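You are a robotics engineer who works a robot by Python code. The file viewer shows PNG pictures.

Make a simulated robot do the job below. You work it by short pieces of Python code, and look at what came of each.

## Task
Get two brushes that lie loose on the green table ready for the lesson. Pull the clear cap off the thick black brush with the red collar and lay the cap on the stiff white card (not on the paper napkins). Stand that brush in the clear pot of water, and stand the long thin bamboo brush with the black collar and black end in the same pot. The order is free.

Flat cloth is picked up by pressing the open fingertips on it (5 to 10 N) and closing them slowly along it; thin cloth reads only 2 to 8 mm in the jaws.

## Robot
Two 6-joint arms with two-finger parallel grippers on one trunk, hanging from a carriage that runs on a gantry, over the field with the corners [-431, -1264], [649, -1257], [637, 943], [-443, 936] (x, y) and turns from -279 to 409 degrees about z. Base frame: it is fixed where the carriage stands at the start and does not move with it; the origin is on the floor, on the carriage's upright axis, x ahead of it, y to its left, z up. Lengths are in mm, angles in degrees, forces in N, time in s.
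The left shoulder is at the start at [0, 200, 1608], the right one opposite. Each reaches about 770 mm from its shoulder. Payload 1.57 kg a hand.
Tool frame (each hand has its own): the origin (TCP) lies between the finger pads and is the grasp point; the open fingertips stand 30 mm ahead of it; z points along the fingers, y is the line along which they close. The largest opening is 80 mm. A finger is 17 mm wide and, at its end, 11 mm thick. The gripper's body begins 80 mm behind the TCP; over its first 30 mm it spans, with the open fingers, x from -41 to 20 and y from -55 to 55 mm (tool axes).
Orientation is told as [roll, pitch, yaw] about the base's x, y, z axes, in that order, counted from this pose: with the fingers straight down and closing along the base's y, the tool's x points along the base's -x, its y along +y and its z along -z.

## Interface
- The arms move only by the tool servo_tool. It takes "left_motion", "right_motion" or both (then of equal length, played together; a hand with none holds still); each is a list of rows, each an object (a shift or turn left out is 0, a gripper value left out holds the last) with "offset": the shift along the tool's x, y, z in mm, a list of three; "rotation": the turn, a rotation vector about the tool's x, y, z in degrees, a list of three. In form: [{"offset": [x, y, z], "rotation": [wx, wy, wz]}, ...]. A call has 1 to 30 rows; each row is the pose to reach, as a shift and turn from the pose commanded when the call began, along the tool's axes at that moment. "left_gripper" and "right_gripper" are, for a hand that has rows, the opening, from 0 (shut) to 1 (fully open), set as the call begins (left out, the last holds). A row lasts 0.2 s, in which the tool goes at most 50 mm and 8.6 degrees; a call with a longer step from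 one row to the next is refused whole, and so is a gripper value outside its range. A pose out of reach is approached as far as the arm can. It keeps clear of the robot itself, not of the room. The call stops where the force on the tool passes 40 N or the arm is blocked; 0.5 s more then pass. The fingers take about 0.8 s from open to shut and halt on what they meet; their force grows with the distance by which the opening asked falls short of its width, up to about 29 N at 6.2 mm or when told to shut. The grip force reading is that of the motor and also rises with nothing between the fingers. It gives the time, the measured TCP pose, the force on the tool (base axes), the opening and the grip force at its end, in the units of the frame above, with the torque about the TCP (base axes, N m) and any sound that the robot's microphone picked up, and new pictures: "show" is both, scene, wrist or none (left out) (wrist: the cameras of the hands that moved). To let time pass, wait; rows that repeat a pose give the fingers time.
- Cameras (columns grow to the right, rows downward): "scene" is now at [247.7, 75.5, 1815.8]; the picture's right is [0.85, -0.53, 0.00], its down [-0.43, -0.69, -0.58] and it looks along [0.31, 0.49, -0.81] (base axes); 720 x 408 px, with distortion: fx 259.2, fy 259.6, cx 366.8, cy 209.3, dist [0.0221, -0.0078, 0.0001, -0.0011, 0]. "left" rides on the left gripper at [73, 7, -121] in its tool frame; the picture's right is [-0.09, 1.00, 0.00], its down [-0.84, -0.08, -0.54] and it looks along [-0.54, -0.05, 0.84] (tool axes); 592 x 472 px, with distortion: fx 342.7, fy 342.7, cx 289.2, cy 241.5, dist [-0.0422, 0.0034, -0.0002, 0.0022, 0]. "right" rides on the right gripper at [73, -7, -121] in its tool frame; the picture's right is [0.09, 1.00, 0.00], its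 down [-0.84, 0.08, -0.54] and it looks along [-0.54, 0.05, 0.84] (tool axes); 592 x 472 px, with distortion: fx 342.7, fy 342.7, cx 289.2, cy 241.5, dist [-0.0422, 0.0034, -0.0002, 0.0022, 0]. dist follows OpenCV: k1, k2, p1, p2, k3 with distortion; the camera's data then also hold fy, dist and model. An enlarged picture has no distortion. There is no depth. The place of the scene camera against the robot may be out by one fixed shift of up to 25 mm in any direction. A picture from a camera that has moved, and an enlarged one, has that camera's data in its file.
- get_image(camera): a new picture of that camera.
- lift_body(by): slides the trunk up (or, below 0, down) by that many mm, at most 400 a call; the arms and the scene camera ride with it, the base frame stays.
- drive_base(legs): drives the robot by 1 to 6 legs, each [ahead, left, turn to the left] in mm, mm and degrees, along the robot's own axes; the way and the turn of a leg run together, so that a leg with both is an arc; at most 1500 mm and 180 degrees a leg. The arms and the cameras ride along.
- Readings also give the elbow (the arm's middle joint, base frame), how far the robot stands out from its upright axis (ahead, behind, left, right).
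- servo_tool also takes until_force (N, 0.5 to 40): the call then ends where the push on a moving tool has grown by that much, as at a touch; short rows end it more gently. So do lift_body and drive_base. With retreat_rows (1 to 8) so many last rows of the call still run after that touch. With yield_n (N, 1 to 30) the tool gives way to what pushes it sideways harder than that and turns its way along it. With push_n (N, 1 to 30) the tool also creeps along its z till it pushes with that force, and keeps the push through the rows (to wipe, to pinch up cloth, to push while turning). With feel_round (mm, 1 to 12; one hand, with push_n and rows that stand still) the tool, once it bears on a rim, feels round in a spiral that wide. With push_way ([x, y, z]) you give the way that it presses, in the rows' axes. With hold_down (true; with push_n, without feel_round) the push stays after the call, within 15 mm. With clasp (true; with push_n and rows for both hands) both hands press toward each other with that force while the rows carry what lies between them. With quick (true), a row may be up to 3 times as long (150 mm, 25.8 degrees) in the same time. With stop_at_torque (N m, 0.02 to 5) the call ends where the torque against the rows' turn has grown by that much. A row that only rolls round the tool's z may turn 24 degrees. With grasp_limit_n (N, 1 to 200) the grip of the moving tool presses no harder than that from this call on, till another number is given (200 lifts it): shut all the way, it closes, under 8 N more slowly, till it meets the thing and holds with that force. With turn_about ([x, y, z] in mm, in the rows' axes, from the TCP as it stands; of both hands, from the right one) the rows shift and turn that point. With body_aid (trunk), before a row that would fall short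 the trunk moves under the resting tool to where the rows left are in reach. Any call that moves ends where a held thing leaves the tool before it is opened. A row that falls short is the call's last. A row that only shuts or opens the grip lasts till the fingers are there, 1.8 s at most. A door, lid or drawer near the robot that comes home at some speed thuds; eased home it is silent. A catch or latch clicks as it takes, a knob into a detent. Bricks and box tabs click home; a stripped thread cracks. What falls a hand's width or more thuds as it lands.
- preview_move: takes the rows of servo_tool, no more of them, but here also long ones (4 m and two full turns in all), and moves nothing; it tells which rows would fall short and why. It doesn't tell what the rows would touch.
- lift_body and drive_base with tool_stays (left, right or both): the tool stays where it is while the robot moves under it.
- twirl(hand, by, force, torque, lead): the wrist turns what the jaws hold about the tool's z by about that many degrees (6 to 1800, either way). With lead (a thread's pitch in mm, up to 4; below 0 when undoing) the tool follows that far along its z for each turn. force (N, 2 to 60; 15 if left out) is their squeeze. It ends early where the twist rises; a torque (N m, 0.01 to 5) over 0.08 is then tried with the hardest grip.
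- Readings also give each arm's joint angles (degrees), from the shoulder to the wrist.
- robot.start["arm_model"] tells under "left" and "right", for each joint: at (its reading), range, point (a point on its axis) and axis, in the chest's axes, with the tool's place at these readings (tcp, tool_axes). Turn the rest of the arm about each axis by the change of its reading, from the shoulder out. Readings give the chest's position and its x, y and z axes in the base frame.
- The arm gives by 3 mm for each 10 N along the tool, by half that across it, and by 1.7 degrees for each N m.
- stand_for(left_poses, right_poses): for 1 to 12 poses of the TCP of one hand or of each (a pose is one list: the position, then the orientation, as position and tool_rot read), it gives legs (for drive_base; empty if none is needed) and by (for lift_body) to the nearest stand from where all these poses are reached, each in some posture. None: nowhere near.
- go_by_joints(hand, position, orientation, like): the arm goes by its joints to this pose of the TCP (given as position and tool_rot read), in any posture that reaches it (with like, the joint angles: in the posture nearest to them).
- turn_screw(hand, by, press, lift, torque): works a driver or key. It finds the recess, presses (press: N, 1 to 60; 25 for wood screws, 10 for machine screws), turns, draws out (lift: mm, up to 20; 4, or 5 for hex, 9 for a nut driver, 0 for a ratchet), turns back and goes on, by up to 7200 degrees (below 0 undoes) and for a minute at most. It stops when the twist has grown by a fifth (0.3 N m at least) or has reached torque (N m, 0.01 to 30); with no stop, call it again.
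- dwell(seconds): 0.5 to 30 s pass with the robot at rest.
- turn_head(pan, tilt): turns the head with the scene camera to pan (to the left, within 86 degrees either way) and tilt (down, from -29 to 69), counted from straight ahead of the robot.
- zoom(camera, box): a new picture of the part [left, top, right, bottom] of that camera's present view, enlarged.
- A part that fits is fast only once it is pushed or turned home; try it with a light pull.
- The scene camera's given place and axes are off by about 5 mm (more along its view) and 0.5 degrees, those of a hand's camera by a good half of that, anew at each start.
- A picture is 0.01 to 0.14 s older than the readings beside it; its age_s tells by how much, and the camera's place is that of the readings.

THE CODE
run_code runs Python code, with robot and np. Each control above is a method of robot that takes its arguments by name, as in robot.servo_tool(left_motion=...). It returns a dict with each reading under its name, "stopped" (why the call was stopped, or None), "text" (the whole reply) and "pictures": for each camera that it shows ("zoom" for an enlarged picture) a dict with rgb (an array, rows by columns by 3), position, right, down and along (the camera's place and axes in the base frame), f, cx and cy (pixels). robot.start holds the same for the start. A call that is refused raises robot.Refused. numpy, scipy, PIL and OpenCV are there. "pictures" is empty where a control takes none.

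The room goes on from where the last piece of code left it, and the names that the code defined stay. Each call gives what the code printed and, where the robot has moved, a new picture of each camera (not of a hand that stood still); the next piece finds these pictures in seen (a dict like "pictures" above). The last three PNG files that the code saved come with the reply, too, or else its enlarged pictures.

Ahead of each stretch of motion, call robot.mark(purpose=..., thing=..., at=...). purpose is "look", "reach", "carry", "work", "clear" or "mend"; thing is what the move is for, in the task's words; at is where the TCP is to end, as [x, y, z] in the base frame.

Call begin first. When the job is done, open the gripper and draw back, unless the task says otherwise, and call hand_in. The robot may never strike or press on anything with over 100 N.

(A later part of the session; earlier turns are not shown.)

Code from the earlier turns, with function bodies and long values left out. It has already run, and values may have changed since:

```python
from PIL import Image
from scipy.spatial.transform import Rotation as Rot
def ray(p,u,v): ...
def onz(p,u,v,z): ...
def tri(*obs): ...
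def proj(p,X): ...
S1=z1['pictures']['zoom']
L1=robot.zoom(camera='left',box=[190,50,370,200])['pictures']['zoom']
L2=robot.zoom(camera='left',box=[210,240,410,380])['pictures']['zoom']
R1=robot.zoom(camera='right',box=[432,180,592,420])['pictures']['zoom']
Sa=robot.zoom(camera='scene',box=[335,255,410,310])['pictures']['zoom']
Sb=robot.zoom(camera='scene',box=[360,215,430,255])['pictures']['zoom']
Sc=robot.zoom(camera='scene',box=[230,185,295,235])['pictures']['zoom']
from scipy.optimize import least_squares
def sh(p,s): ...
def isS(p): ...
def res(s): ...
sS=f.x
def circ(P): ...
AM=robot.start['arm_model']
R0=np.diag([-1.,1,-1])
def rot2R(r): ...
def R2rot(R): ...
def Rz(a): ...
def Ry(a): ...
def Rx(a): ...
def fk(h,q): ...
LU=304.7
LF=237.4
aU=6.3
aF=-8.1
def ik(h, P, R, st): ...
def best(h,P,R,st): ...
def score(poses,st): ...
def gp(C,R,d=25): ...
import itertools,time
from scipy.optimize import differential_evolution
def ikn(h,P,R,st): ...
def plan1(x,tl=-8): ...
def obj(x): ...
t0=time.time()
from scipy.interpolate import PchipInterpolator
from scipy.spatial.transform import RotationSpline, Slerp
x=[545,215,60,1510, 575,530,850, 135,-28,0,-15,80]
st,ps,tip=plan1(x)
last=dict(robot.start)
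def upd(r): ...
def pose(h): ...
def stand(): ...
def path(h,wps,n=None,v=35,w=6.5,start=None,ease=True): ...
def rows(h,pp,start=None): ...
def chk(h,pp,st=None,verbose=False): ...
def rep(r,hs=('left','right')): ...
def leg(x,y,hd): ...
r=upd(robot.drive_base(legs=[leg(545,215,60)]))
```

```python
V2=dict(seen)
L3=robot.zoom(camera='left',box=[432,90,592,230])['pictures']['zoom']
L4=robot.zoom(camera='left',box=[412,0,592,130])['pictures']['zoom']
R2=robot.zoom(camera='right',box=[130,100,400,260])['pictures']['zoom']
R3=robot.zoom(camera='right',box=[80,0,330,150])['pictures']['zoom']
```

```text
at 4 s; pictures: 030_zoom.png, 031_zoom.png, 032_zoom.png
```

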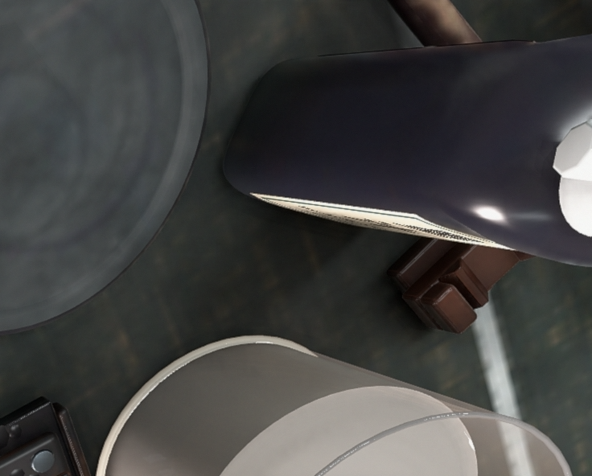

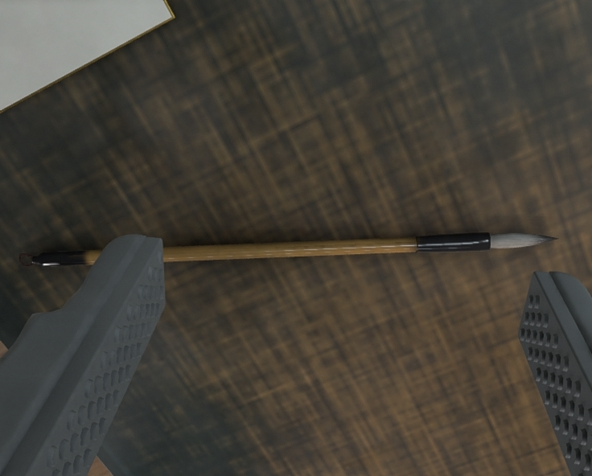

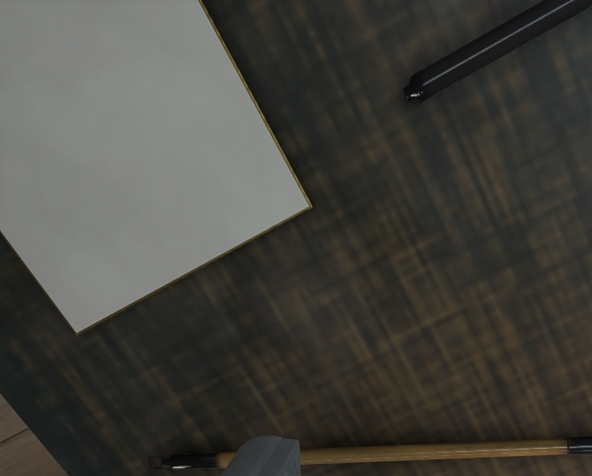

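```python
print('card',tri((R3,311,207),(L2,295,370)), tri((R3,77,333),(L2,295,370)))
print('card',tri((R3,311,207),(L2,283,225)))
print('black end',tri((R3,413,92),(L2,240,155)))
print('bam end',tri((R3,165,463),(L2,403,365)),tri((R3,216,460),(L2,416,344)))
print('bam collar',tri((R2,417,244),(R1,540,378)),tri((R2,490,241),(R1,576,355)))
L5=robot.zoom(camera='left',box=[0,70,80,130])['pictures']['zoom']
Image.fromarray(L5['rgb']).save('a.png');Image.fromarray(L3['rgb']).resize((1184,952),Image.LANCZOS).save('b.png')
```

```text
card (array([651.33, 408.97, 881.28]), [0.3, 0.3]) (array([800.03, 408.99, 762.64]), [3.3, 3.3])
card (array([681.36, 409.23, 760.  ]), [3.0, 3.0])
black end (array([624.81, 391.08, 765.6 ]), [3.7, 3.7])
bam end (array([804.  , 475.16, 761.28]), [3.3, 3.3]) (array([776.75, 482.06, 768.68]), [3.5, 3.5])
bam collar (array([625.47, 548.79, 766.26]), [0.4, 0.4]) (array([592.87, 560.82, 767.52]), [1.4, 1.4])
at 4 s; pictures: a.png, b.png
```

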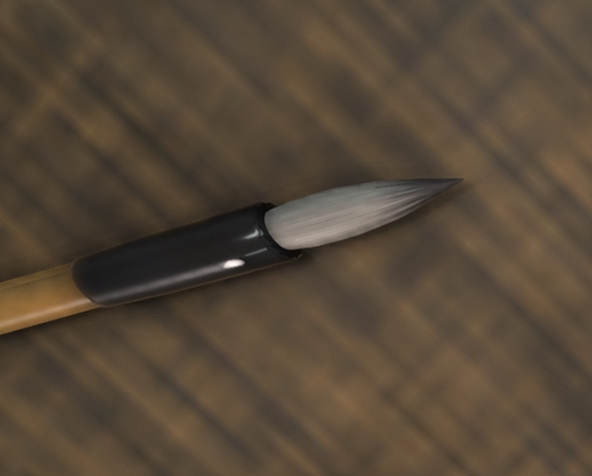

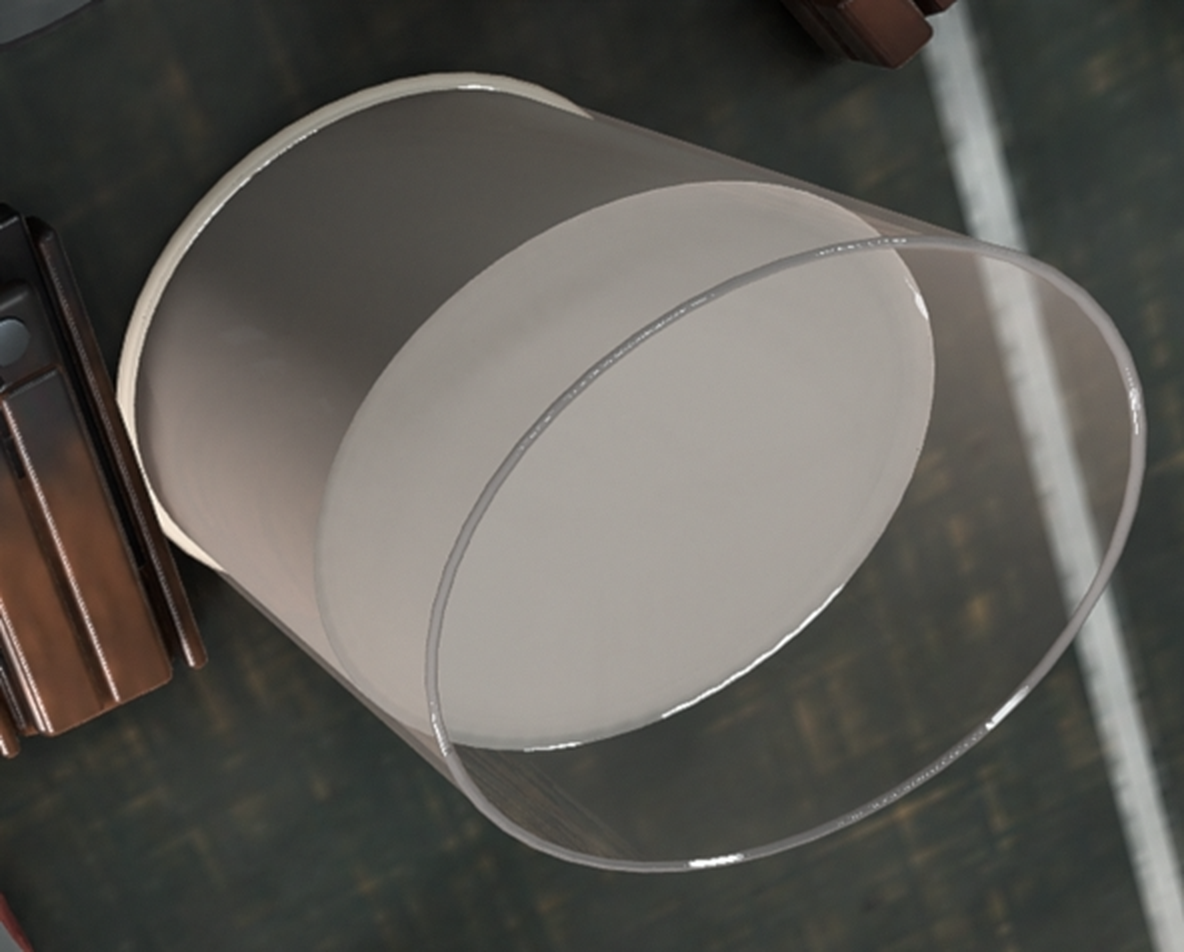

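```python
rim2=np.array([(431,680),(440,590),(480,500),(550,415),(640,338),(720,290),(820,252),(910,239),(1000,250),(1080,292),(1125,355),(1139,430),(1122,535),(1070,632),(995,722),(900,795),(800,842),(715,862),(620,866),(530,840),(462,775)])/2
wat2=np.array([(316,570),(335,455),(400,355),(500,260),(620,200),(740,181),(840,205),(910,280),(934,370),(912,470),(845,585),(760,660),(665,715),(550,748),(440,738),(350,680)])/2
foot2=np.array([(117,390),(135,305),(190,212),(280,132),(380,83),(460,71),(540,87),(590,113),(163,530),(215,567)])/2
for z in (758,762,766): print('foot',z,circ([onz(L3,u,v,z) for u,v in foot2]))
for z in (820,830,840): print('water',z,circ([onz(L3,u,v,z) for u,v in wat2]))
for z in (865,870,875,880,885,890): print('rim',z,circ([onz(L3,u,v,z) for u,v in rim2]))
print('bam tip',tri((L5,463,180),(R2,556,238)),tri((L5,283,229),(R2,490,241)),tri((L5,87,283),(R2,417,244)))
# bottle cap from scene
print('bottle top',tri((sh(Sc,sS),228,352),(L4,610,180)))
for z in (762,): print('bottle foot',onz(L4,225,165,z),onz(L4,265,70,z))
print('inkstone',circ([onz(V2['left'],u,v,775) for u,v in [(356,40),(375,85),(410,96),(455,72),(476,20)]]))
```

```text
foot 758 (array([198.02, 902.91]), np.float64(46.29868769046701), np.float64(0.24512576019834853))
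foot 762 (array([199.2 , 900.68]), np.float64(45.847213407761394), np.float64(0.24273545536083674))
foot 766 (array([200.38, 898.44]), np.float64(45.39573912508143), np.float64(0.24034515054523808))
water 820 (array([192.68, 912.61]), np.float64(46.382443966858645), np.float64(0.4065202291627159))
water 830 (array([196.31, 905.75]), np.float64(45.050380670858715), np.float64(0.39484532310217446))
water 840 (array([199.94, 898.89]), np.float64(43.71831737485237), np.float64(0.3831704170354797))
rim 865 (array([194.42, 908.95]), np.float64(46.85380695759186), np.float64(0.5513273749067267))
rim 870 (array([196.47, 905.07]), np.float64(46.08115182965996), np.float64(0.5422355646295998))
rim 875 (array([198.53, 901.19]), np.float64(45.30849670173446), np.float64(0.5331437543591164))
rim 880 (array([200.59, 897.31]), np.float64(44.53584157380262), np.float64(0.5240519440819753))
rim 885 (array([202.65, 893.44]), np.float64(43.7631864458814), np.float64(0.5149601338204377))
rim 890 (array([204.71, 889.56]), np.float64(42.99053131794972), np.float64(0.5058683235431474))
bam tip (array([561.54, 575.63, 763.95]), [0.3, 0.3]) (array([591.76, 563.11, 764.79]), [0.3, 0.3]) (array([625.22, 549.22, 765.74]), [0.1, 0.1])
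bottle top (array([129.39, 829.61, 876.89]), [5.6, 5.6])
bottle foot [164.75 803.99 762.  ] [145.78 785.25 762.  ]
inkstone (array([221.65, 752.57]), np.float64(59.07420719740538), np.float64(0.11806000161914199))
at 4 s; pictures: none, as the robot has not moved
```

```python
st1=(535.5,211,60.1,1508)
for x in ([*st1, 560,520,850, 130,-25,0,-15,80],[*st1, 550,510,845, 120,-25,0,-15,80],[*st1, 540,500,840, 110,-20,-5,-15,80]):
    st,ps,tip=plan1(x)
    print(x)
    for h,P,R in ps: a=ikn(h,P,R,st);print(' ',h,P.round(0),R2rot(R).round(0),a[0].round(0),round(a[1]),round(a[2]))
Pw=np.array([735,375,1000.]);Rw=rot2R([-25,-15,125])
pp=path('right',[(Pw,Rw)]);chk('right',pp,verbose=True)
print(robot.preview_move(right_motion=rows('right',pp))['text'])
Ph=np.array([544,388,925.]);Rh=rot2R([0,-8,0]);print(ikn('left',Ph,Rh,stand()))
```

```text
[535.5, 211, 60.1, 1508, 560, 520, 850, 130, -25, 0, -15, 80]
  left [549. 386. 793.] [ 0. -8.  0.] [-34.  -1.   0.  46.   6. -38. -30.] 17 20
  left [549. 386. 828.] [ 0. -8.  0.] [-34.  -8.   0.  66.   5. -51. -29.] 4 53
  left [554. 511. 872.] [-25.  -7. 133.] [-21. -10.   0.  75. -13. -41. 100.] 14 72
  left [529. 541. 872.] [-25.  -7. 133.] [ -8.  -9.   0.  74.  -4. -39.  83.] 16 70
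  right [656. 390. 872.] [-26. -14. 136.] [-56.  -7.   0.  70. -28. -45.  -1.] 10 62
  right [650. 371. 907.] [-26. -14. 136.] [-60. -13.   0.  86. -26. -55.  -1.] 0 99
  right [682. 359. 872.] [-26. -14. 136.] [-52. -13.   0.  76. -27. -43.  -4.] 12 76
  right [734. 329. 796.] [  0. -15.  80.] [-24.  -3.   0.  48.  -2. -30.   6.] 25 22
  right [734. 329. 836.] [  0. -15.  80.] [-24. -11.   0.  69.  -2. -44.   6.] 11 60
[535.5, 211, 60.1, 1508, 550, 510, 845, 120, -25, 0, -15, 80]
  left [549. 386. 793.] [ 0. -8.  0.] [-34.  -1.   0.  46.   6. -38. -30.] 17 20
  left [549. 386. 828.] [ 0. -8.  0.] [-34.  -8.   0.  66.   5. -51. -29.] 4 53
  left [543. 502. 867.] [-25.  -7. 123.] [-14. -12.   0.  75.  -2. -37.  77.] 18 74
  left [523. 536. 867.] [-25.  -7. 123.] [ -2. -10.   0.  73.   7. -38.  59.] 17 68
  right [622. 365. 867.] [-26. -14. 126.] [-71.  -3.   0.  65. -33. -56.  25.] -1 51
  right [613. 348. 902.] [-26. -14. 126.] [-76.  -8.   0.  80. -30. -66.  24.] -11 86
  right [642. 330. 867.] [-26. -14. 126.] [-74. -10.   0.  72. -33. -57.  28.] -2 67
  right [734. 329. 796.] [  0. -15.  80.] [-24.  -3.   0.  48.  -2. -30.   6.] 25 22
  right [734. 329. 836.] [  0. -15.  80.] [-24. -11.   0.  69.  -2. -44.   6.] 11 60
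[535.5, 211, 60.1, 1508, 540, 500, 840, 110, -20, -5, -15, 80]
  left [549. 386. 793.] [ 0. -8.  0.] [-34.  -1.   0.  46.   6. -38. -30.] 17 20
  left [549. 386. 828.] [ 0. -8.  0.] [-34.  -8.   0.  66.   5. -51. -29.] 4 53
  left [534. 492. 863.] [-20. -13. 113.] [-17. -13.   0.  76.  -6. -40.  72.] 15 75
  left [520. 529. 866.] [-20. -13. 113.] [ -5. -10.   0.  74.   1. -41.  55.] 14 71
  right [588. 344. 849.] [-21. -19. 115.] [-80.   1.   0.  56. -34. -54.  49.] 1 34
  right [580. 327. 884.] [-21. -19. 115.] [-85.  -5.   0.  73. -31. -65.  46.] -10 68
  right [602. 307. 845.] [-21. -19. 115.] [-87.  -5.   0.  61. -34. -56.  55.] -1 44
  right [734. 329. 796.] [  0. -15.  80.] [-24.  -3.   0.  48.  -2. -30.   6.] 25 22
  right [734. 329. 836.] [  0. -15.  80.] [-24. -11.   0.  69.  -2. -44.   6.] 11 60
   [630. 465. 988.] [-43.  27.   0.  34.  -2. -61.  42.] -5.8 7.7
   [637. 460. 989.] [-44.  23.   0.  41.  -3. -64.  39.] -8.6 14.6
   [644. 453. 989.] [-44.  20.   0.  48.  -5. -65.  36.] -10.4 22.6
   [652. 446. 990.] [-44.  16.   0.  54.  -7. -67.  32.] -11.6 31.3
   [661. 438. 991.] [-44.  12.   0.  59. -10. -67.  28.] -12.0 40.4
   [670. 431. 993.] [-44.   9.   0.  64. -12. -67.  23.] -11.7 49.7
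   [680. 422. 994.] [-44.   5.   0.  69. -14. -66.  19.] -10.8 58.9
   [689. 414. 995.] [-44.   1.   0.  73. -16. -64.  14.] -9.2 67.5
   [699. 406. 996.] [-44.  -2.   0.  76. -17. -62.   9.] -7.1 75.3
   [707. 399. 997.] [-43.  -5.   0.  79. -19. -59.   5.] -4.5 82.2
   [716. 392. 998.] [-42.  -8.   0.  81. -20. -57.  -0.] -1.6 88.0
   [723. 385. 999.] [-41. -11.   0.  83. -21. -54.  -5.] 1.4 92.6
   [730. 380. 999.] [-39. -13.   0.  84. -21. -51.  -9.] 4.4 96.1
   [ 735.  375. 1000.] [-38. -15.   0.  85. -21. -48. -13.] 7.0 98.6
right rows 14 min joint margin -12.0 min reach margin 7.7 end q [-38. -15.   0.  85. -21. -48. -13.]
right hand would fall short: row 1, 2, 3, 4, 5, 6, 7, 8, 9, 10, 11, 12, 13, 14 (row 1: joint 5 at its end (1 is at the shoulder); short by 6.0 mm and 2.0 degrees; another posture of the arm reaches the last pose; with body_aid the robot looks for a place from which the rows are in reach)
(array([-32.82,  -8.46,   0.  ,  65.61,   4.77, -50.12, -30.11]), np.float64(4.876964109886401), np.float64(52.27274763485917), np.float64(167.7804037881057))
at 4 s; pictures: scene
```

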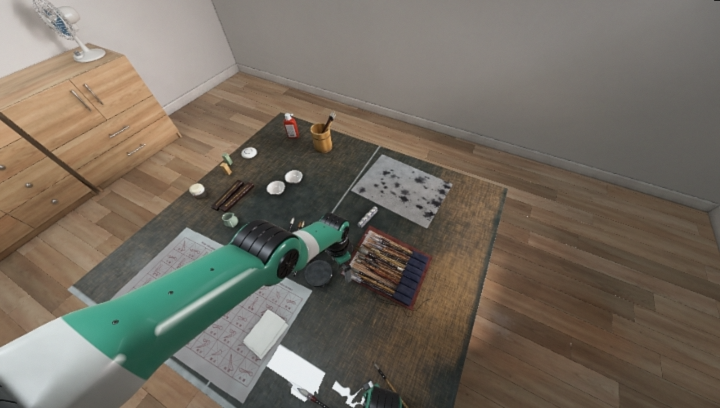

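```python
Pw=np.array([735,380,1000.]);Rw=rot2R([-28,-15,138]);qw=ikn('right',Pw,Rw,stand());print(qw)
robot.mark(purpose='reach',thing='clear cap',at=[float(a) for a in Pw])
r=upd(robot.go_by_joints(hand='right',position=[float(a) for a in Pw],orientation=[-28,-15,138],like=[float(a) for a in qw[0]]));rep(r)
Ph=np.array([545,388,922.]);Rh=rot2R([0,-8,0]);qh=ikn('left',Ph,Rh,stand())
robot.mark(purpose='reach',thing='thick black brush with the red collar',at=[float(a) for a in Ph])
r=upd(robot.go_by_joints(hand='left',position=[float(a) for a in Ph],orientation=[0,-8,0],like=[float(a) for a in qh[0]]));rep(r)
r=upd(robot.turn_head(pan=8,tilt=69))
```

```text
(array([-32.52, -16.14,   0.  ,  85.05, -15.14, -39.79, -32.46]), np.float64(15.214808479946349), np.float64(98.00162902277322), np.float64(155.15636606005648))
t 5.7 stopped None stand (536.8, 211.9, 60.1, 1607.9)
left [362.9, 734.4, 1047.0] [0.0, 0.1, 60.0] F [-0.1, 0.2, 0.1] gap 79.9 0.1 q [29.8, 50.2, 0.0, 3.2, 0.0, -53.4, -29.9]
right [735.2, 380.9, 1000.4] [-27.7, -15.1, 138.3] F [-0.7, -0.3, 0.0] gap 79.7 0.1 q [-31.6, -16.0, 0.0, 85.2, -13.8, -40.0, -34.5]
t 8.1 stopped None stand (536.8, 211.9, 60.1, 1607.7)
left [545.6, 387.7, 921.3] [-0.2, -7.9, 0.2] F [-0.3, -0.8, 0.2] gap 79.9 0.1 q [-33.0, -7.6, 0.0, 63.9, 4.9, -49.4, -29.8]
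right [735.0, 381.1, 1000.1] [-27.8, -15.0, 138.1] F [-0.1, -0.3, -0.4] gap 79.7 0.1 q [-31.7, -15.9, 0.0, 85.1, -13.9, -40.0, -34.2]
at 10 s; pictures: scene, right, left
```

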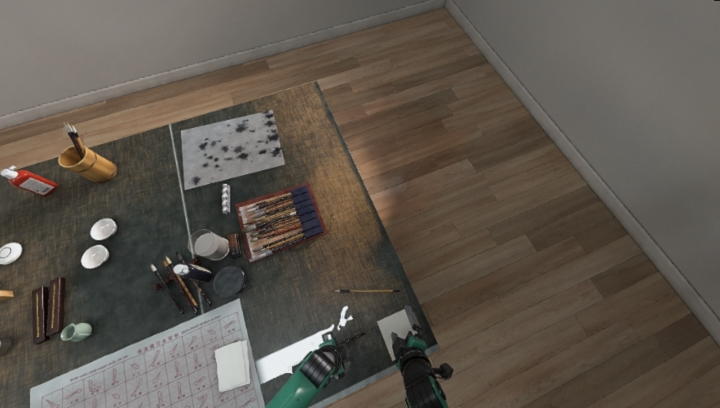

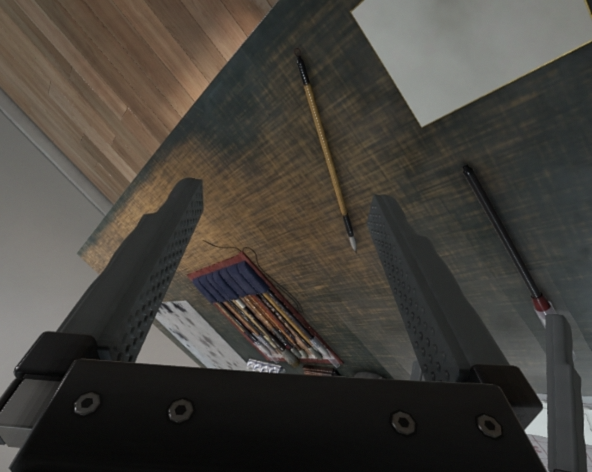

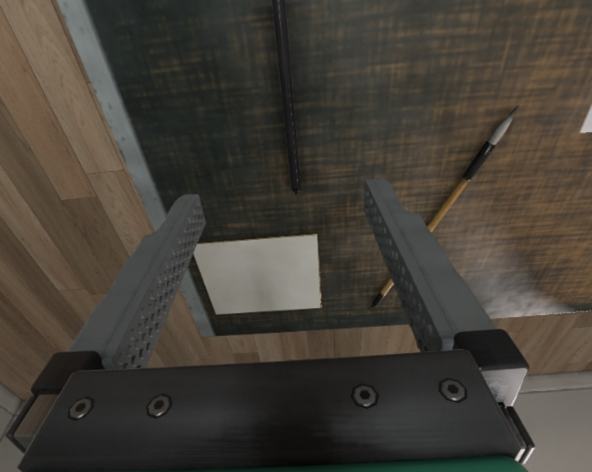

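```python
V3=dict(seen)
L6=robot.zoom(camera='left',box=[180,0,420,200])['pictures']['zoom']
L7=robot.zoom(camera='left',box=[190,170,410,330])['pictures']['zoom']
R4=robot.zoom(camera='right',box=[340,0,592,330])['pictures']['zoom']
```

```text
at 10 s; pictures: 040_zoom.png, 041_zoom.png, 042_zoom.png
```

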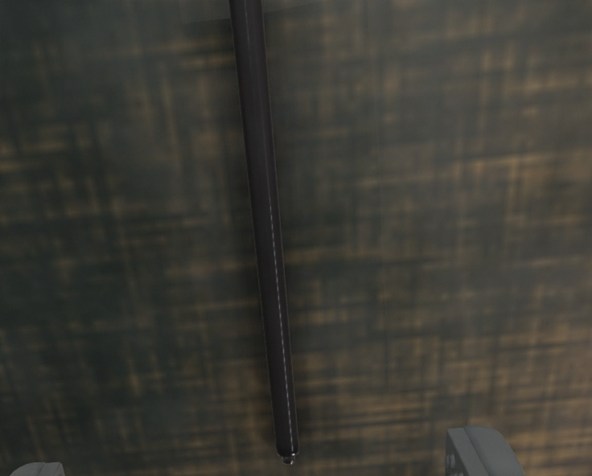

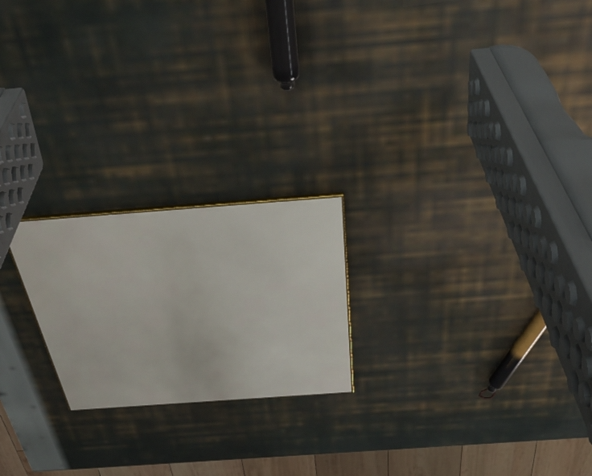

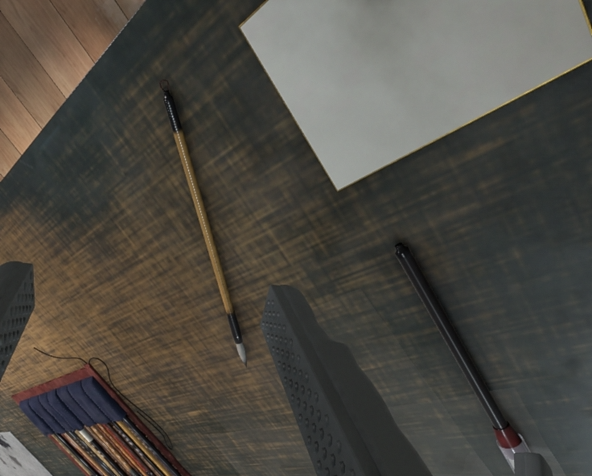

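```python
OB={ # name: [(cam,viewid,pic,u,v)]
'c_nw':[('L',0,L2,283,225),('R',1,R3,311,207),('L',2,L7,343,195),('R',2,R4,337,191),('S',0,S1,395,188)],
'c_ne':[('L',0,L2,295,370),('R',1,R3,77,333),('L',2,L7,353,392),('R',2,R4,239,27),('S',0,S1,466,144)],
'c_se':[('L',0,L2,79,383),('L',2,L7,71,410),('S',0,S1,536,223)],
'c_sw':[('L',0,L2,41,242),('S',0,S1,464,272)],
'bk_end':[('L',0,L2,240,156),('R',1,R3,410,94),('L',2,L7,287,86),('R',2,R4,399,246),('S',0,Sa,587,68)],
'bk_col':[('L',0,L1,291,399),('R',0,R1,463,208),('R',2,R4,503,428),('S',0,Sa,334,227)],
'cap_m':[('L',0,L1,286,358),('R',0,R1,475,187),('S',0,Sa,304,247)],
'cap_t':[('L',0,L1,254,100),('R',0,R1,558,58),('S',0,Sa,160,336)],
'bk_tip':[('L',0,L1,267,203),('R',0,R1,526,110)],
'bm_end':[('L',0,L2,403,365),('R',1,R3,165,463),('L',2,L7,490,388),('R',2,R4,167,92),('S',0,Sb,636,168)],
'bm_c1':[('R',0,R1,540,378),('R',1,R2,417,244),('L',1,L5,87,283),('R',2,R4,231,314),('S',0,Sb,231,233)],
'bm_tip':[('R',1,R2,556,238),('L',1,L5,463,180),('R',2,R4,246,366),('L',2,V3['left'],518,106),('S',0,Sb,80,258)],
}
def corr(p,c):
    A=np.c_[p['right'],p['down'],p['along']];q=dict(p)
    q['position']=np.array(p['position'])+A@c[:3];A=A@Rot.from_rotvec(c[3:6],degrees=True).as_matrix()
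    q['right'],q['down'],q['along']=A.T;return q
def bundle(OB):
    names=list(OB);views=sorted({(o[0],o[1]) for v in OB.values() for o in v})
    X0=np.array([tri(*[o[2:] for o in OB[n]])[0] for n in names])
    nv=len(views)
    def un(x): return dict(zip('LRS',x[:18].reshape(3,6))),dict(zip(views,x[18:18+6*nv].reshape(nv,6))),x[18+6*nv:].reshape(-1,3)
    def rs(x):
        C,Vv,X=un(x);r=[]
        for n,Xn in zip(names,X):
            for c,vi,p,u,v in OB[n]:
                o,d=ray(corr(p,C[c]+Vv[(c,vi)]),u,v);e=np.cross(d,Xn-o);r+=list(e/(0.7 if c!='S' else 1.2))
        for c in 'LR': r+=list(C[c][:3]/2.5)+list(C[c][3:]/0.3)
        r+=list(C['S'][:3]/12)+list(C['S'][3:]/0.5)
        for k in views: r+=list(Vv[k][:3]/0.7)+list(Vv[k][3:]/0.12)
        return np.array(r)
    f=least_squares(rs,np.r_[np.zeros(18+6*nv),X0.ravel()],loss='soft_l1')
    C,Vv,X=un(f.x);return C,Vv,dict(zip(names,X)),f
CC,VV,PT,f=bundle(OB)
print(CC);print(f.cost,np.abs(f.fun).max())
for k,v in PT.items(): print(k,v)
p=corr(L6,CC['L'])
for uv in ((246,0),(259,150),(274,310),(287,440)):
    print(onz(p,*uv,768))
print('width',np.linalg.norm(onz(p,231,0,768)-onz(p,262,0,768)),np.linalg.norm(onz(p,277,440,767)-onz(p,298,440,767)))
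```

```text
{'L': array([ 1.83, -0.86, -3.19,  0.17,  0.17, -0.  ]), 'R': array([ 0.46, -1.62,  0.35,  0.3 , -0.04,  0.01]), 'S': array([-3.41, -3.91, -4.88,  0.15, -0.08,  0.37])}
15.09951030380823 1.9648625487954994
c_nw [679.76 409.6  758.27]
c_ne [800.44 409.67 758.7 ]
c_se [800.32 274.53 759.11]
c_sw [680.44 273.82 758.48]
bk_end [625.13 391.35 762.07]
bk_col [448.05 389.3  768.71]
cap_m [430.88 389.3  767.77]
cap_t [337.37 389.11 768.91]
bk_tip [371.72 389.36 769.18]
bm_end [802.64 475.4  759.05]
bm_c1 [623.24 546.88 763.03]
bm_tip [560.06 573.75 760.24]
[473.47 390.44 768.  ]
[510.51 390.38 768.  ]
[560.38 390.68 768.  ]
[612.09 391.31 768.  ]
width 8.438062307462074 8.137587535575314
at 10 s; pictures: none, as the robot has not moved
```

```python
def mv(h,wps,grip=None,n=None,v=35,w=6.5,ease=True,hold=0,**kw):
    pp=path(h,wps,n=n,v=v,w=w,ease=ease);pp=pp+[pp[-1]]*hold;chk(h,pp)
    a={h+'_motion':rows(h,pp)}
    if grip is not None:a[h+'_gripper']=grip
    r=upd(robot.servo_tool(**a,**kw));rep(r,(h,));return r
def fl(a): return [float(x) for x in a]
RA=rot2R([0,-8,0.4])
robot.mark(purpose='reach',thing='thick black brush with the red collar',at=[548.5,390.5,791])
r=upd(robot.lift_body(by=-103));rep(r)
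r=mv('left',[((548,390.5,798),RA)],grip=0.4,n=4)
Lz=robot.zoom(camera='left',box=[200,60,380,280])['pictures']['zoom']
```

```text
t 11.6 stopped None stand (536.8, 211.9, 60.1, 1506.3)
left [545.6, 387.6, 820.1] [-0.2, -8.0, 0.3] F [-0.1, 0.0, 0.8] gap 79.9 0.1 q [-32.7, -7.3, 0.0, 63.2, 5.1, -49.0, -30.1]
right [736.3, 380.2, 898.1] [-27.8, -15.0, 138.1] F [-0.3, -0.6, -0.3] gap 79.7 0.1 q [-31.6, -15.9, 0.0, 84.9, -13.9, -39.8, -34.3]
left rows 4 min joint margin 7.4 min reach margin 26.9 end q [-33.  -3.   0.  51.   5. -41. -31.]
t 12.9 stopped None stand (536.8, 211.9, 60.1, 1506.3)
left [548.0, 391.4, 795.6] [0.2, -8.3, 0.1] F [-0.5, -0.7, 0.4] gap 32.4 0.0 q [-32.6, -2.4, 0.0, 50.3, 5.4, -40.6, -31.1]
at 13 s; pictures: scene, right, left, 045_zoom.png
```

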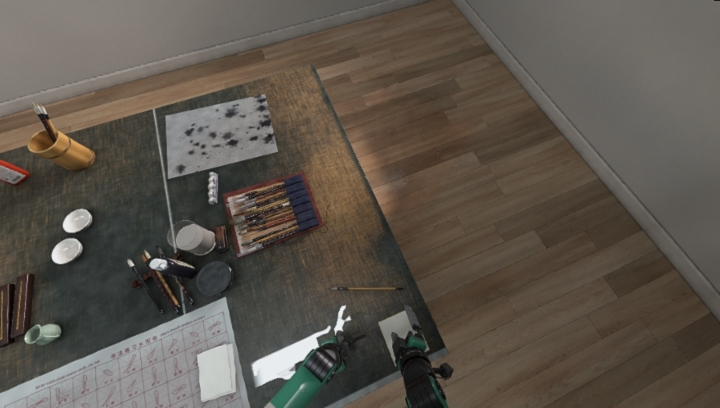

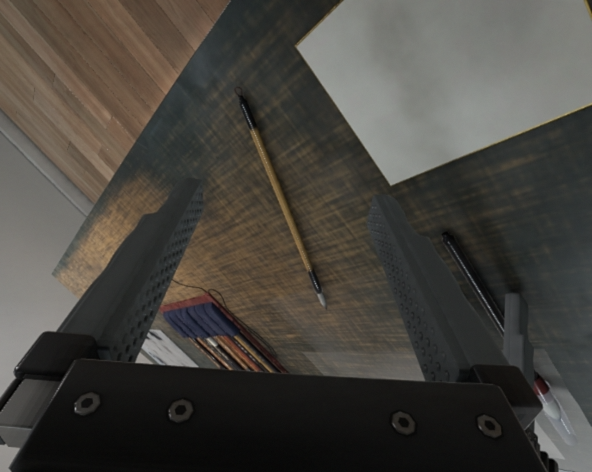

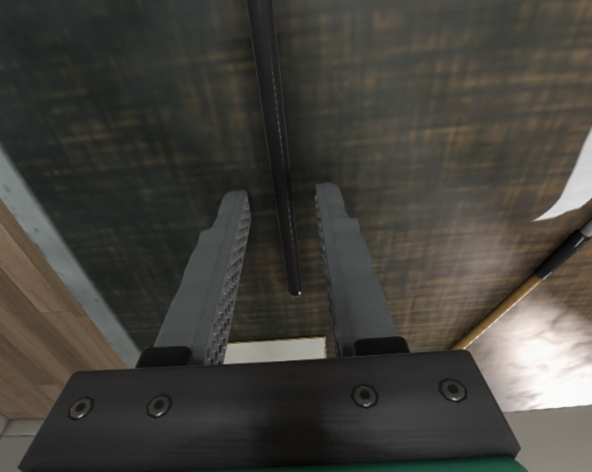

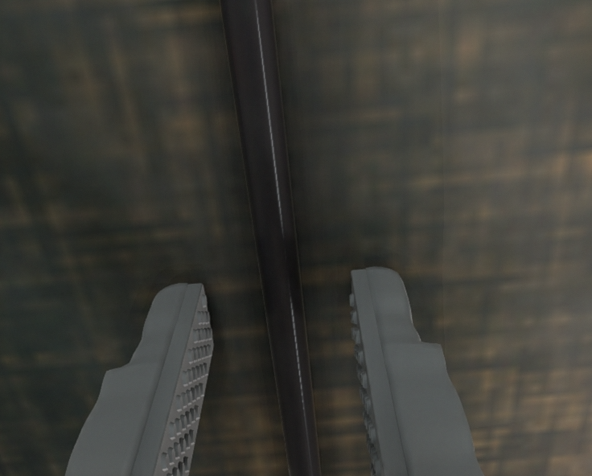

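```python
def rel(h,ds,**kw):
    P,R=pose(h);rw=[{'offset':fl(R.T@np.array(d,float)),'rotation':[0,0,0]} for d in ds]
    g=kw.pop('grip',None);a={h+'_motion':rw}
    if g is not None:a[h+'_gripper']=g
    r=upd(robot.servo_tool(**a,**kw));rep(r,(h,));return r
r=rel('left',[(0,-0.1*i,-1.3*i) for i in range(1,8)],until_force=2.5)
print(r['text'])
```

```text
t 14.8 stopped stopped in row 7 (left hand): the force on the tool changed by as much as was asked; the commanded pose now lies on the row's line, as far along as the tool got stand (536.8, 211.9, 60.1, 1506.2)
left [547.8, 391.4, 791.6] [0.2, -8.2, 0.1] F [-0.9, -1.4, 0.6] gap 32.4 0.3 q [-32.6, -0.9, 0.0, 46.3, 5.7, -38.2, -31.5]
time: 14.8
left_position: [547.8, 391.4, 791.6]
left_tool_rot: [0.2, -8.2, 0.1]
left_contact_force: [-0.9, -1.4, 0.6]
left_moment: [-0.01, -0.01, -0.01]
left_finger_gap: 32.4
left_finger_force: 0.3
left_joint angles: [-32.6, -0.9, 0.0, 46.3, 5.7, -38.2, -31.5]
left_elbow: [391.6, 326.3, 1200.7]
right_position: [735.5, 380.5, 897.1]
right_tool_rot: [-27.8, -15.0, 138.1]
right_contact_force: [-0.4, -0.6, 0.1]
right_moment: [0.0, 0.01, 0.0]
right_finger_gap: 79.7
right_finger_force: 0.0
right_joint angles: [-31.6, -15.8, 0.0, 84.7, -14.0, -39.7, -34.3]
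right_elbow: [708.9, 62.7, 1203.1]
left joints allow a turn about the tool's z of: [140.0, -200.0]
trunk travel left (down, up): [-506.0, 130.0]
robot x, y, heading: [536.8, 211.9, 60.1]
stands out: [306.0, 114.0, 287.0, 292.0]
chest position: [535.4, 211.5, 1506.2]
chest axes: [[0.4995, 0.8663, 0.0], [-0.8663, 0.4995, 0.0], [0.0, 0.0, 1.0]]
head pan, tilt: [8.1, 68.7]
stopped in row 7 (left hand): the force on the tool changed by as much as was asked; the commanded pose now lies on the row's line, as far along as the tool got
at 15 s; pictures: scene, left
```

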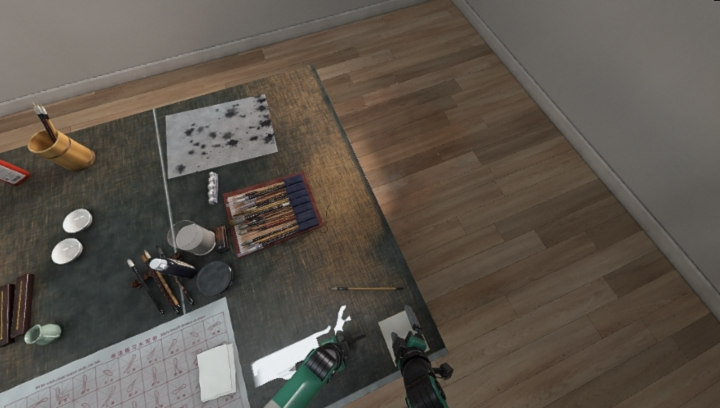

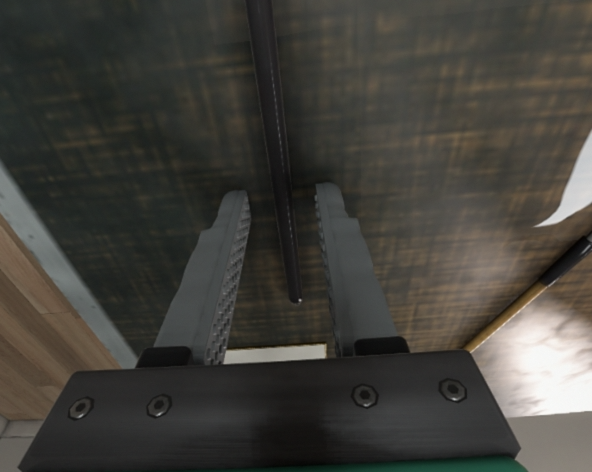

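```python
r=rel('left',[(0,-0.3,0.3)],grip=0.0)
Lz=robot.zoom(camera='left',box=[200,60,380,320])['pictures']['zoom']
```

```text
t 15.6 stopped None stand (536.8, 211.9, 60.1, 1506.3)
left [547.9, 391.3, 791.7] [0.2, -8.2, 0.1] F [0.5, -0.3, -0.6] gap 8.1 28.8 q [-32.7, -0.9, 0.0, 46.3, 5.7, -38.2, -31.4]
at 16 s; pictures: scene, left, 050_zoom.png
```

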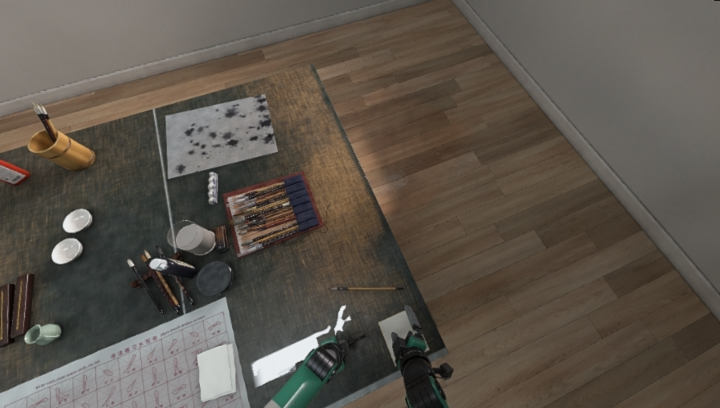

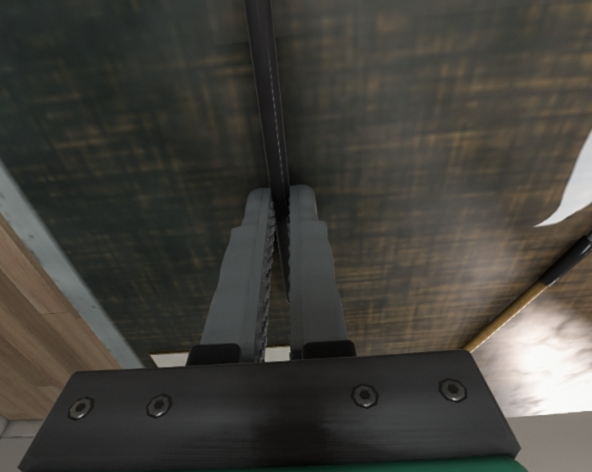

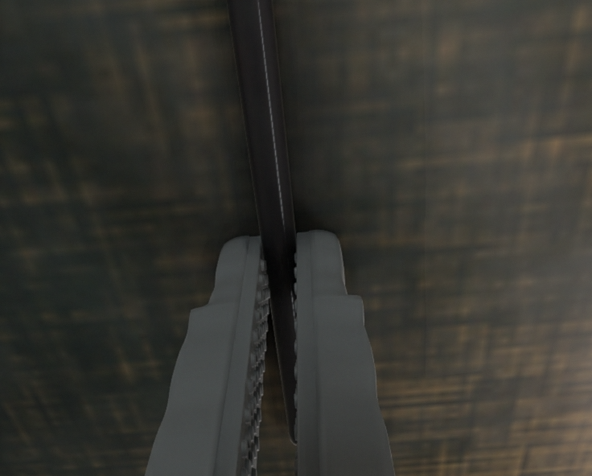

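```python
PL,RL=pose('left')
bk_c=RL.T@(np.array([552,391.2,766.4])-PL);bk_b=RL.T@np.array([-1,-0.003,0.023]);bk_b/=np.linalg.norm(bk_b);print(bk_c,bk_b)
def bk_pts(P,R,s): return P+(R@(bk_c[:,None]+np.outer(bk_b,s))).T
def frame(b,roll):
    # tool-like frame: x along b, z down, rolled about b
    x=np.array(b,float)/np.linalg.norm(b);z=np.array([0,0,-1.]);z=z-x*(x@z);z/=np.linalg.norm(z)
    return np.c_[x,np.cross(z,x),z]@Rx(roll)
def hand_pts(P,R,gap):
    pts=[(x,sy*(gap/2+dy),z) for x in(-8.5,8.5) for sy in(-1,1) for dy in(0,11) for z in np.arange(-80,31,10)]
    pts+=[(x,y,z) for x in(-41,-10,20) for y in(-55,0,55) for z in(-80,-110,-150)]+[(x,y,z) for x in(50,95) for y in(-25,25) for z in(-105,-150)]
    return P+np.array(pts)@R.T
from scipy.spatial.distance import cdist
yaw=137;b=np.array([-np.cos(np.radians(yaw)),-np.sin(np.radians(yaw)),0])
Fb=frame(b,26);print(Fb)
Fbl=np.c_[bk_b,np.cross(np.array([0,0,1.])-bk_b*bk_b[2],bk_b),np.array([0,0,1.])-bk_b*bk_b[2]];Fbl/=np.linalg.norm(Fbl,axis=0)
RB=Fb@Fbl.T;Cb=np.array([575,540,836.]);PB=Cb-RB@bk_c;print(PB,R2rot(RB),ikn('left',PB,RB,stand()))
RG=Fb@Ry(-15);print(R2rot(RG));Cg=Cb+b*152;PG=Cg-22*RG[:,2];Ppre=PG-42*RG[:,2];print(PG,Ppre,ikn('right',PG,RG,stand()),ikn('right',Ppre,RG,stand()))
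Rm=Rot.from_matrix([RL,RB]);sl=Slerp([0,1],Rm)
wl=[(PL+[2,3,22],RL@Ry(-2)),(PL+[12,55,50],sl(0.3).as_matrix()),(PB,RB)]
ppL=path('left',wl,w=7);chk('left',ppL,verbose=True)
ppR=path('right',[(Ppre,RG)],n=len(ppL));chk('right',ppR)
for (P,R),(P2,R2_) in zip(ppL,ppR):
    B=bk_pts(P,R,np.arange(-73,216,8.));print(round(B[:,2].min()),round(cdist(B,hand_pts(P2,R2_,48)).min()),round(cdist(hand_pts(P,R,8),hand_pts(P2,R2_,48)).min()),end=' | ')
```

```text
[-0.45 -0.2  25.63] [ 0.99 -0.   -0.17]
[[ 0.73 -0.61  0.3 ]
 [-0.68 -0.66  0.32]
 [ 0.   -0.44 -0.9 ]]
[570.77 528.6  858.56] [-26.31  -8.56 141.17] (array([-24.39,  -2.89,   0.  ,  63.61, -22.99, -39.18, 118.62]), np.float64(15.81682138443346), np.float64(48.3283274348409), np.float64(206.7485189352395))
[-26.79 -13.45 143.7 ]
[683.98 425.64 855.1 ] [679.8  405.22 891.56] (array([-43.21,  -1.13,   0.  ,  59.29, -22.66, -32.81, -20.78]), np.float64(22.187901456256853), np.float64(40.31250440059199), np.float64(209.47507411489386)) (array([-45.85,  -9.47,   0.  ,  78.55, -19.32, -43.85, -23.52]), np.float64(11.146265774695316), np.float64(81.25260699675596), np.float64(190.76780582253454))
   [550. 394. 811.] [-31.  -6.   0.  59.   6. -44. -33.] 10.7 39.5
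   [551. 397. 818.] [-29.  -8.   0.  62.   8. -45. -35.] 10.0 45.8
   [552. 402. 823.] [-28.  -9.   0.  65.   9. -45. -36.] 9.8 50.1
   [554. 408. 828.] [-26.  -9.   0.  66.  10. -45. -35.] 9.6 53.6
   [555. 415. 832.] [-24.  -9.   0.  67.  11. -45. -32.] 9.6 56.1
   [556. 423. 835.] [-22.  -9.   0.  68.  11. -45. -27.] 9.6 57.7
   [558. 431. 838.] [-21.  -9.   0.  69.  10. -45. -21.] 9.8 58.7
   [559. 439. 840.] [-21.  -9.   0.  69.   9. -45. -13.] 10.0 59.2
   [560. 446. 842.] [-20.  -9.   0.  69.   8. -45.  -4.] 10.2 59.6
   [561. 453. 844.] [-20.  -9.   0.  69.   7. -44.   4.] 10.6 60.1
   [562. 459. 845.] [-20.  -8.   0.  70.   6. -44.  13.] 11.1 60.5
   [563. 466. 847.] [-20.  -8.   0.  70.   4. -43.  21.] 11.8 60.8
   [564. 472. 849.] [-20.  -8.   0.  70.   3. -42.  28.] 12.5 60.8
   [565. 479. 850.] [-19.  -8.   0.  70.   2. -42.  36.] 13.3 60.7
   [566. 485. 852.] [-20.  -8.   0.  70.  -0. -41.  44.] 14.2 60.5
   [567. 490. 853.] [-20.  -7.   0.  69.  -2. -40.  51.] 15.1 60.0
   [567. 496. 854.] [-20.  -7.   0.  69.  -4. -39.  59.] 16.0 59.3
   [568. 501. 855.] [-20.  -7.   0.  69.  -6. -38.  66.] 16.7 58.4
   [569. 506. 856.] [-21.  -6.   0.  68.  -9. -38.  74.] 17.2 57.4
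   [569. 510. 857.] [-21.  -6.   0.  68. -11. -37.  82.] 17.6 56.2
   [570. 515. 858.] [-22.  -6.   0.  67. -14. -37.  89.] 17.7 55.0
   [570. 518. 858.] [-23.  -5.   0.  66. -16. -37.  96.] 17.6 53.6
   [570. 521. 858.] [-23.  -5.   0.  66. -18. -38. 103.] 17.3 52.2
   [571. 524. 858.] [-24.  -4.   0.  65. -20. -38. 109.] 16.9 50.9
   [571. 527. 859.] [-24.  -3.   0.  64. -22. -39. 114.] 16.4 49.6
   [571. 529. 859.] [-24.  -3.   0.  64. -23. -39. 119.] 15.8 48.3
left rows 26 min joint margin 9.6 min reach margin 39.5 end q [-24.  -3.   0.  64. -23. -39. 119.]
right rows 26 min joint margin 11.1 min reach margin 81.3 end q [-46.  -9.   0.  79. -19. -44. -24.]
785 109 88 | 786 101 86 | 786 95 84 | 786 91 81 | 787 92 78 | 788 97 75 | 789 107 77 | 791 119 82 | 793 132 89 | 796 140 91 | 798 143 88 | 800 142 87 | 802 138 88 | 804 130 90 | 806 120 76 | 808 107 65 | 810 93 56 | 812 78 50 | 815 63 48 | 818 49 50 | 821 36 47 | 824 26 39 | 827 21 34 | 830 24 32 | 833 30 33 | 836 39 37 |
at 16 s; pictures: none, as the robot has not moved
```

```python
RG=Fb@Ry(-20);Cg=Cb+b*156;PG=Cg-22*RG[:,2];Ppre=PG-48*RG[:,2]
print(ikn('right',PG,RG,stand()),ikn('right',Ppre,RG,stand()),ikn('right',PG+b*50,RG,stand()))
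print('clear at grasp',cdist(hand_pts(PB,RB,8),hand_pts(PG,RG,16)).min())
wl=[(PL+[2,3,22],RL@Ry(-2)),(PL+[12,55,50],sl(0.3).as_matrix()),(PB,RB)]
ppL=path('left',wl,w=7.4);ppR=path('right',[(Ppre,RG)],n=len(ppL));chk('left',ppL);chk('right',ppR)
print([(round(cdist(bk_pts(P,R,np.arange(-73,216,8.)),hand_pts(P2,R2_,44)).min()),round(cdist(hand_pts(P,R,8),hand_pts(P2,R2_,44)).min())) for (P,R),(P2,R2_) in zip(ppL,ppR)])
pv=robot.preview_move(left_motion=rows('left',ppL),right_motion=rows('right',ppR));print(pv['text'])
if 'short' not in pv['text']:
    robot.mark(purpose='carry',thing='thick black brush with the red collar',at=fl(PB))
    r=upd(robot.servo_tool(left_motion=rows('left',ppL),right_motion=rows('right',ppR),right_gripper=0.5));rep(r)
```

```text
(array([-38.42,  -3.77,   0.  ,  60.37, -14.75, -25.53, -31.58]), np.float64(29.473921605293263), np.float64(42.25377467010935), np.float64(191.2906378759133)) (array([-40.24, -13.69,   0.  ,  81.72, -12.11, -37.  , -33.66]), np.float64(17.996435157426454), np.float64(89.23881532413253), np.float64(166.21916909175707)) (array([-26.87, -10.46,   0.  ,  66.9 ,  -0.35, -24.07, -54.42]), np.float64(30.926547931632125), np.float64(54.89525570852561), np.float64(155.2960087019709))
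clear at grasp 44.29546588772567
left rows 25 min joint margin 9.4 min reach margin 39.3 end q [-24.  -3.   0.  64. -23. -39. 119.]
right rows 25 min joint margin 15.5 min reach margin 89.2 end q [-40. -14.   0.  82. -12. -37. -34.]
[(111, 89), (102, 87), (97, 85), (93, 82), (95, 80), (101, 79), (112, 83), (126, 90), (138, 96), (146, 97), (148, 96), (146, 96), (139, 99), (130, 92), (118, 80), (104, 71), (89, 65), (73, 63), (58, 61), (44, 60), (32, 53), (25, 49), (28, 48), (33, 49), (41, 52)]
every row is in reach
t 21.2 stopped None stand (536.8, 211.9, 60.1, 1506.3)
left [570.2, 527.5, 858.5] [-26.2, -8.8, 141.1] F [0.1, 0.0, -0.7] gap 8.1 29.0 q [-24.7, -2.7, 0.0, 63.4, -23.4, -39.5, 119.1]
right [687.1, 395.8, 895.2] [-27.3, -17.9, 145.9] F [-0.1, 0.3, 0.3] gap 40.0 0.0 q [-40.0, -13.5, 0.0, 81.8, -12.0, -37.3, -33.9]
at 21 s; pictures: scene, right, left
```

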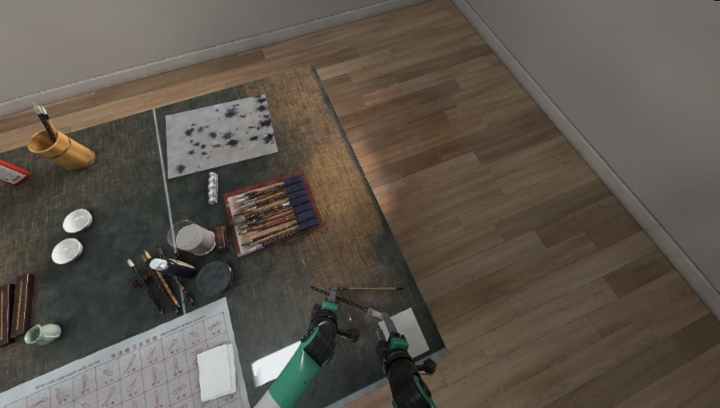

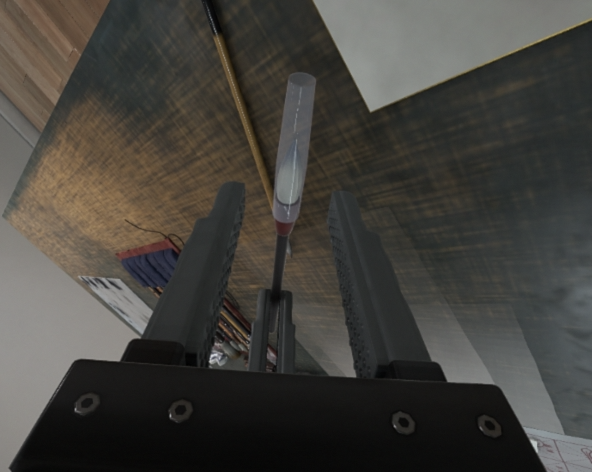

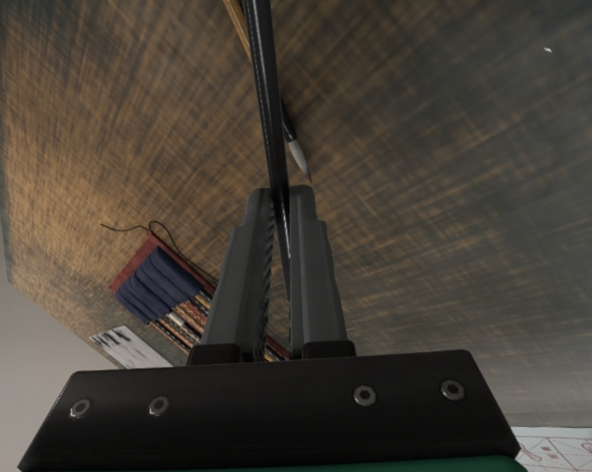

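```python
from PIL import ImageDraw
V4=dict(seen)
R5=robot.zoom(camera='right',box=[190,60,390,320])['pictures']['zoom']
S5=robot.zoom(camera='scene',box=[300,275,440,370])['pictures']['zoom']
L8=robot.zoom(camera='left',box=[200,0,380,320])['pictures']['zoom']
def over(p,pts,name,scale=2):
    im=Image.fromarray(p['rgb']).resize((p['rgb'].shape[1]*scale,p['rgb'].shape[0]*scale),Image.LANCZOS);d=ImageDraw.Draw(im)
    for X in pts:
        u,v=(proj(p,X)+0.5)*scale;d.ellipse([u-3,v-3,u+3,v+3],outline=(0,255,0))
    im.save(name)
P,R=pose('left');B=bk_pts(P,R,np.array([-73,0,50,104,121,156,180,214.]))
over(corr(R5,CC['R']),B,'a.png');over(corr(S5,CC['S']),B,'b.png');over(corr(L8,CC['L']),bk_pts(P,R,np.array([-73,0,20,40,60.])),'c.png')
```

```text
at 21 s; pictures: a.png, b.png, c.png
```

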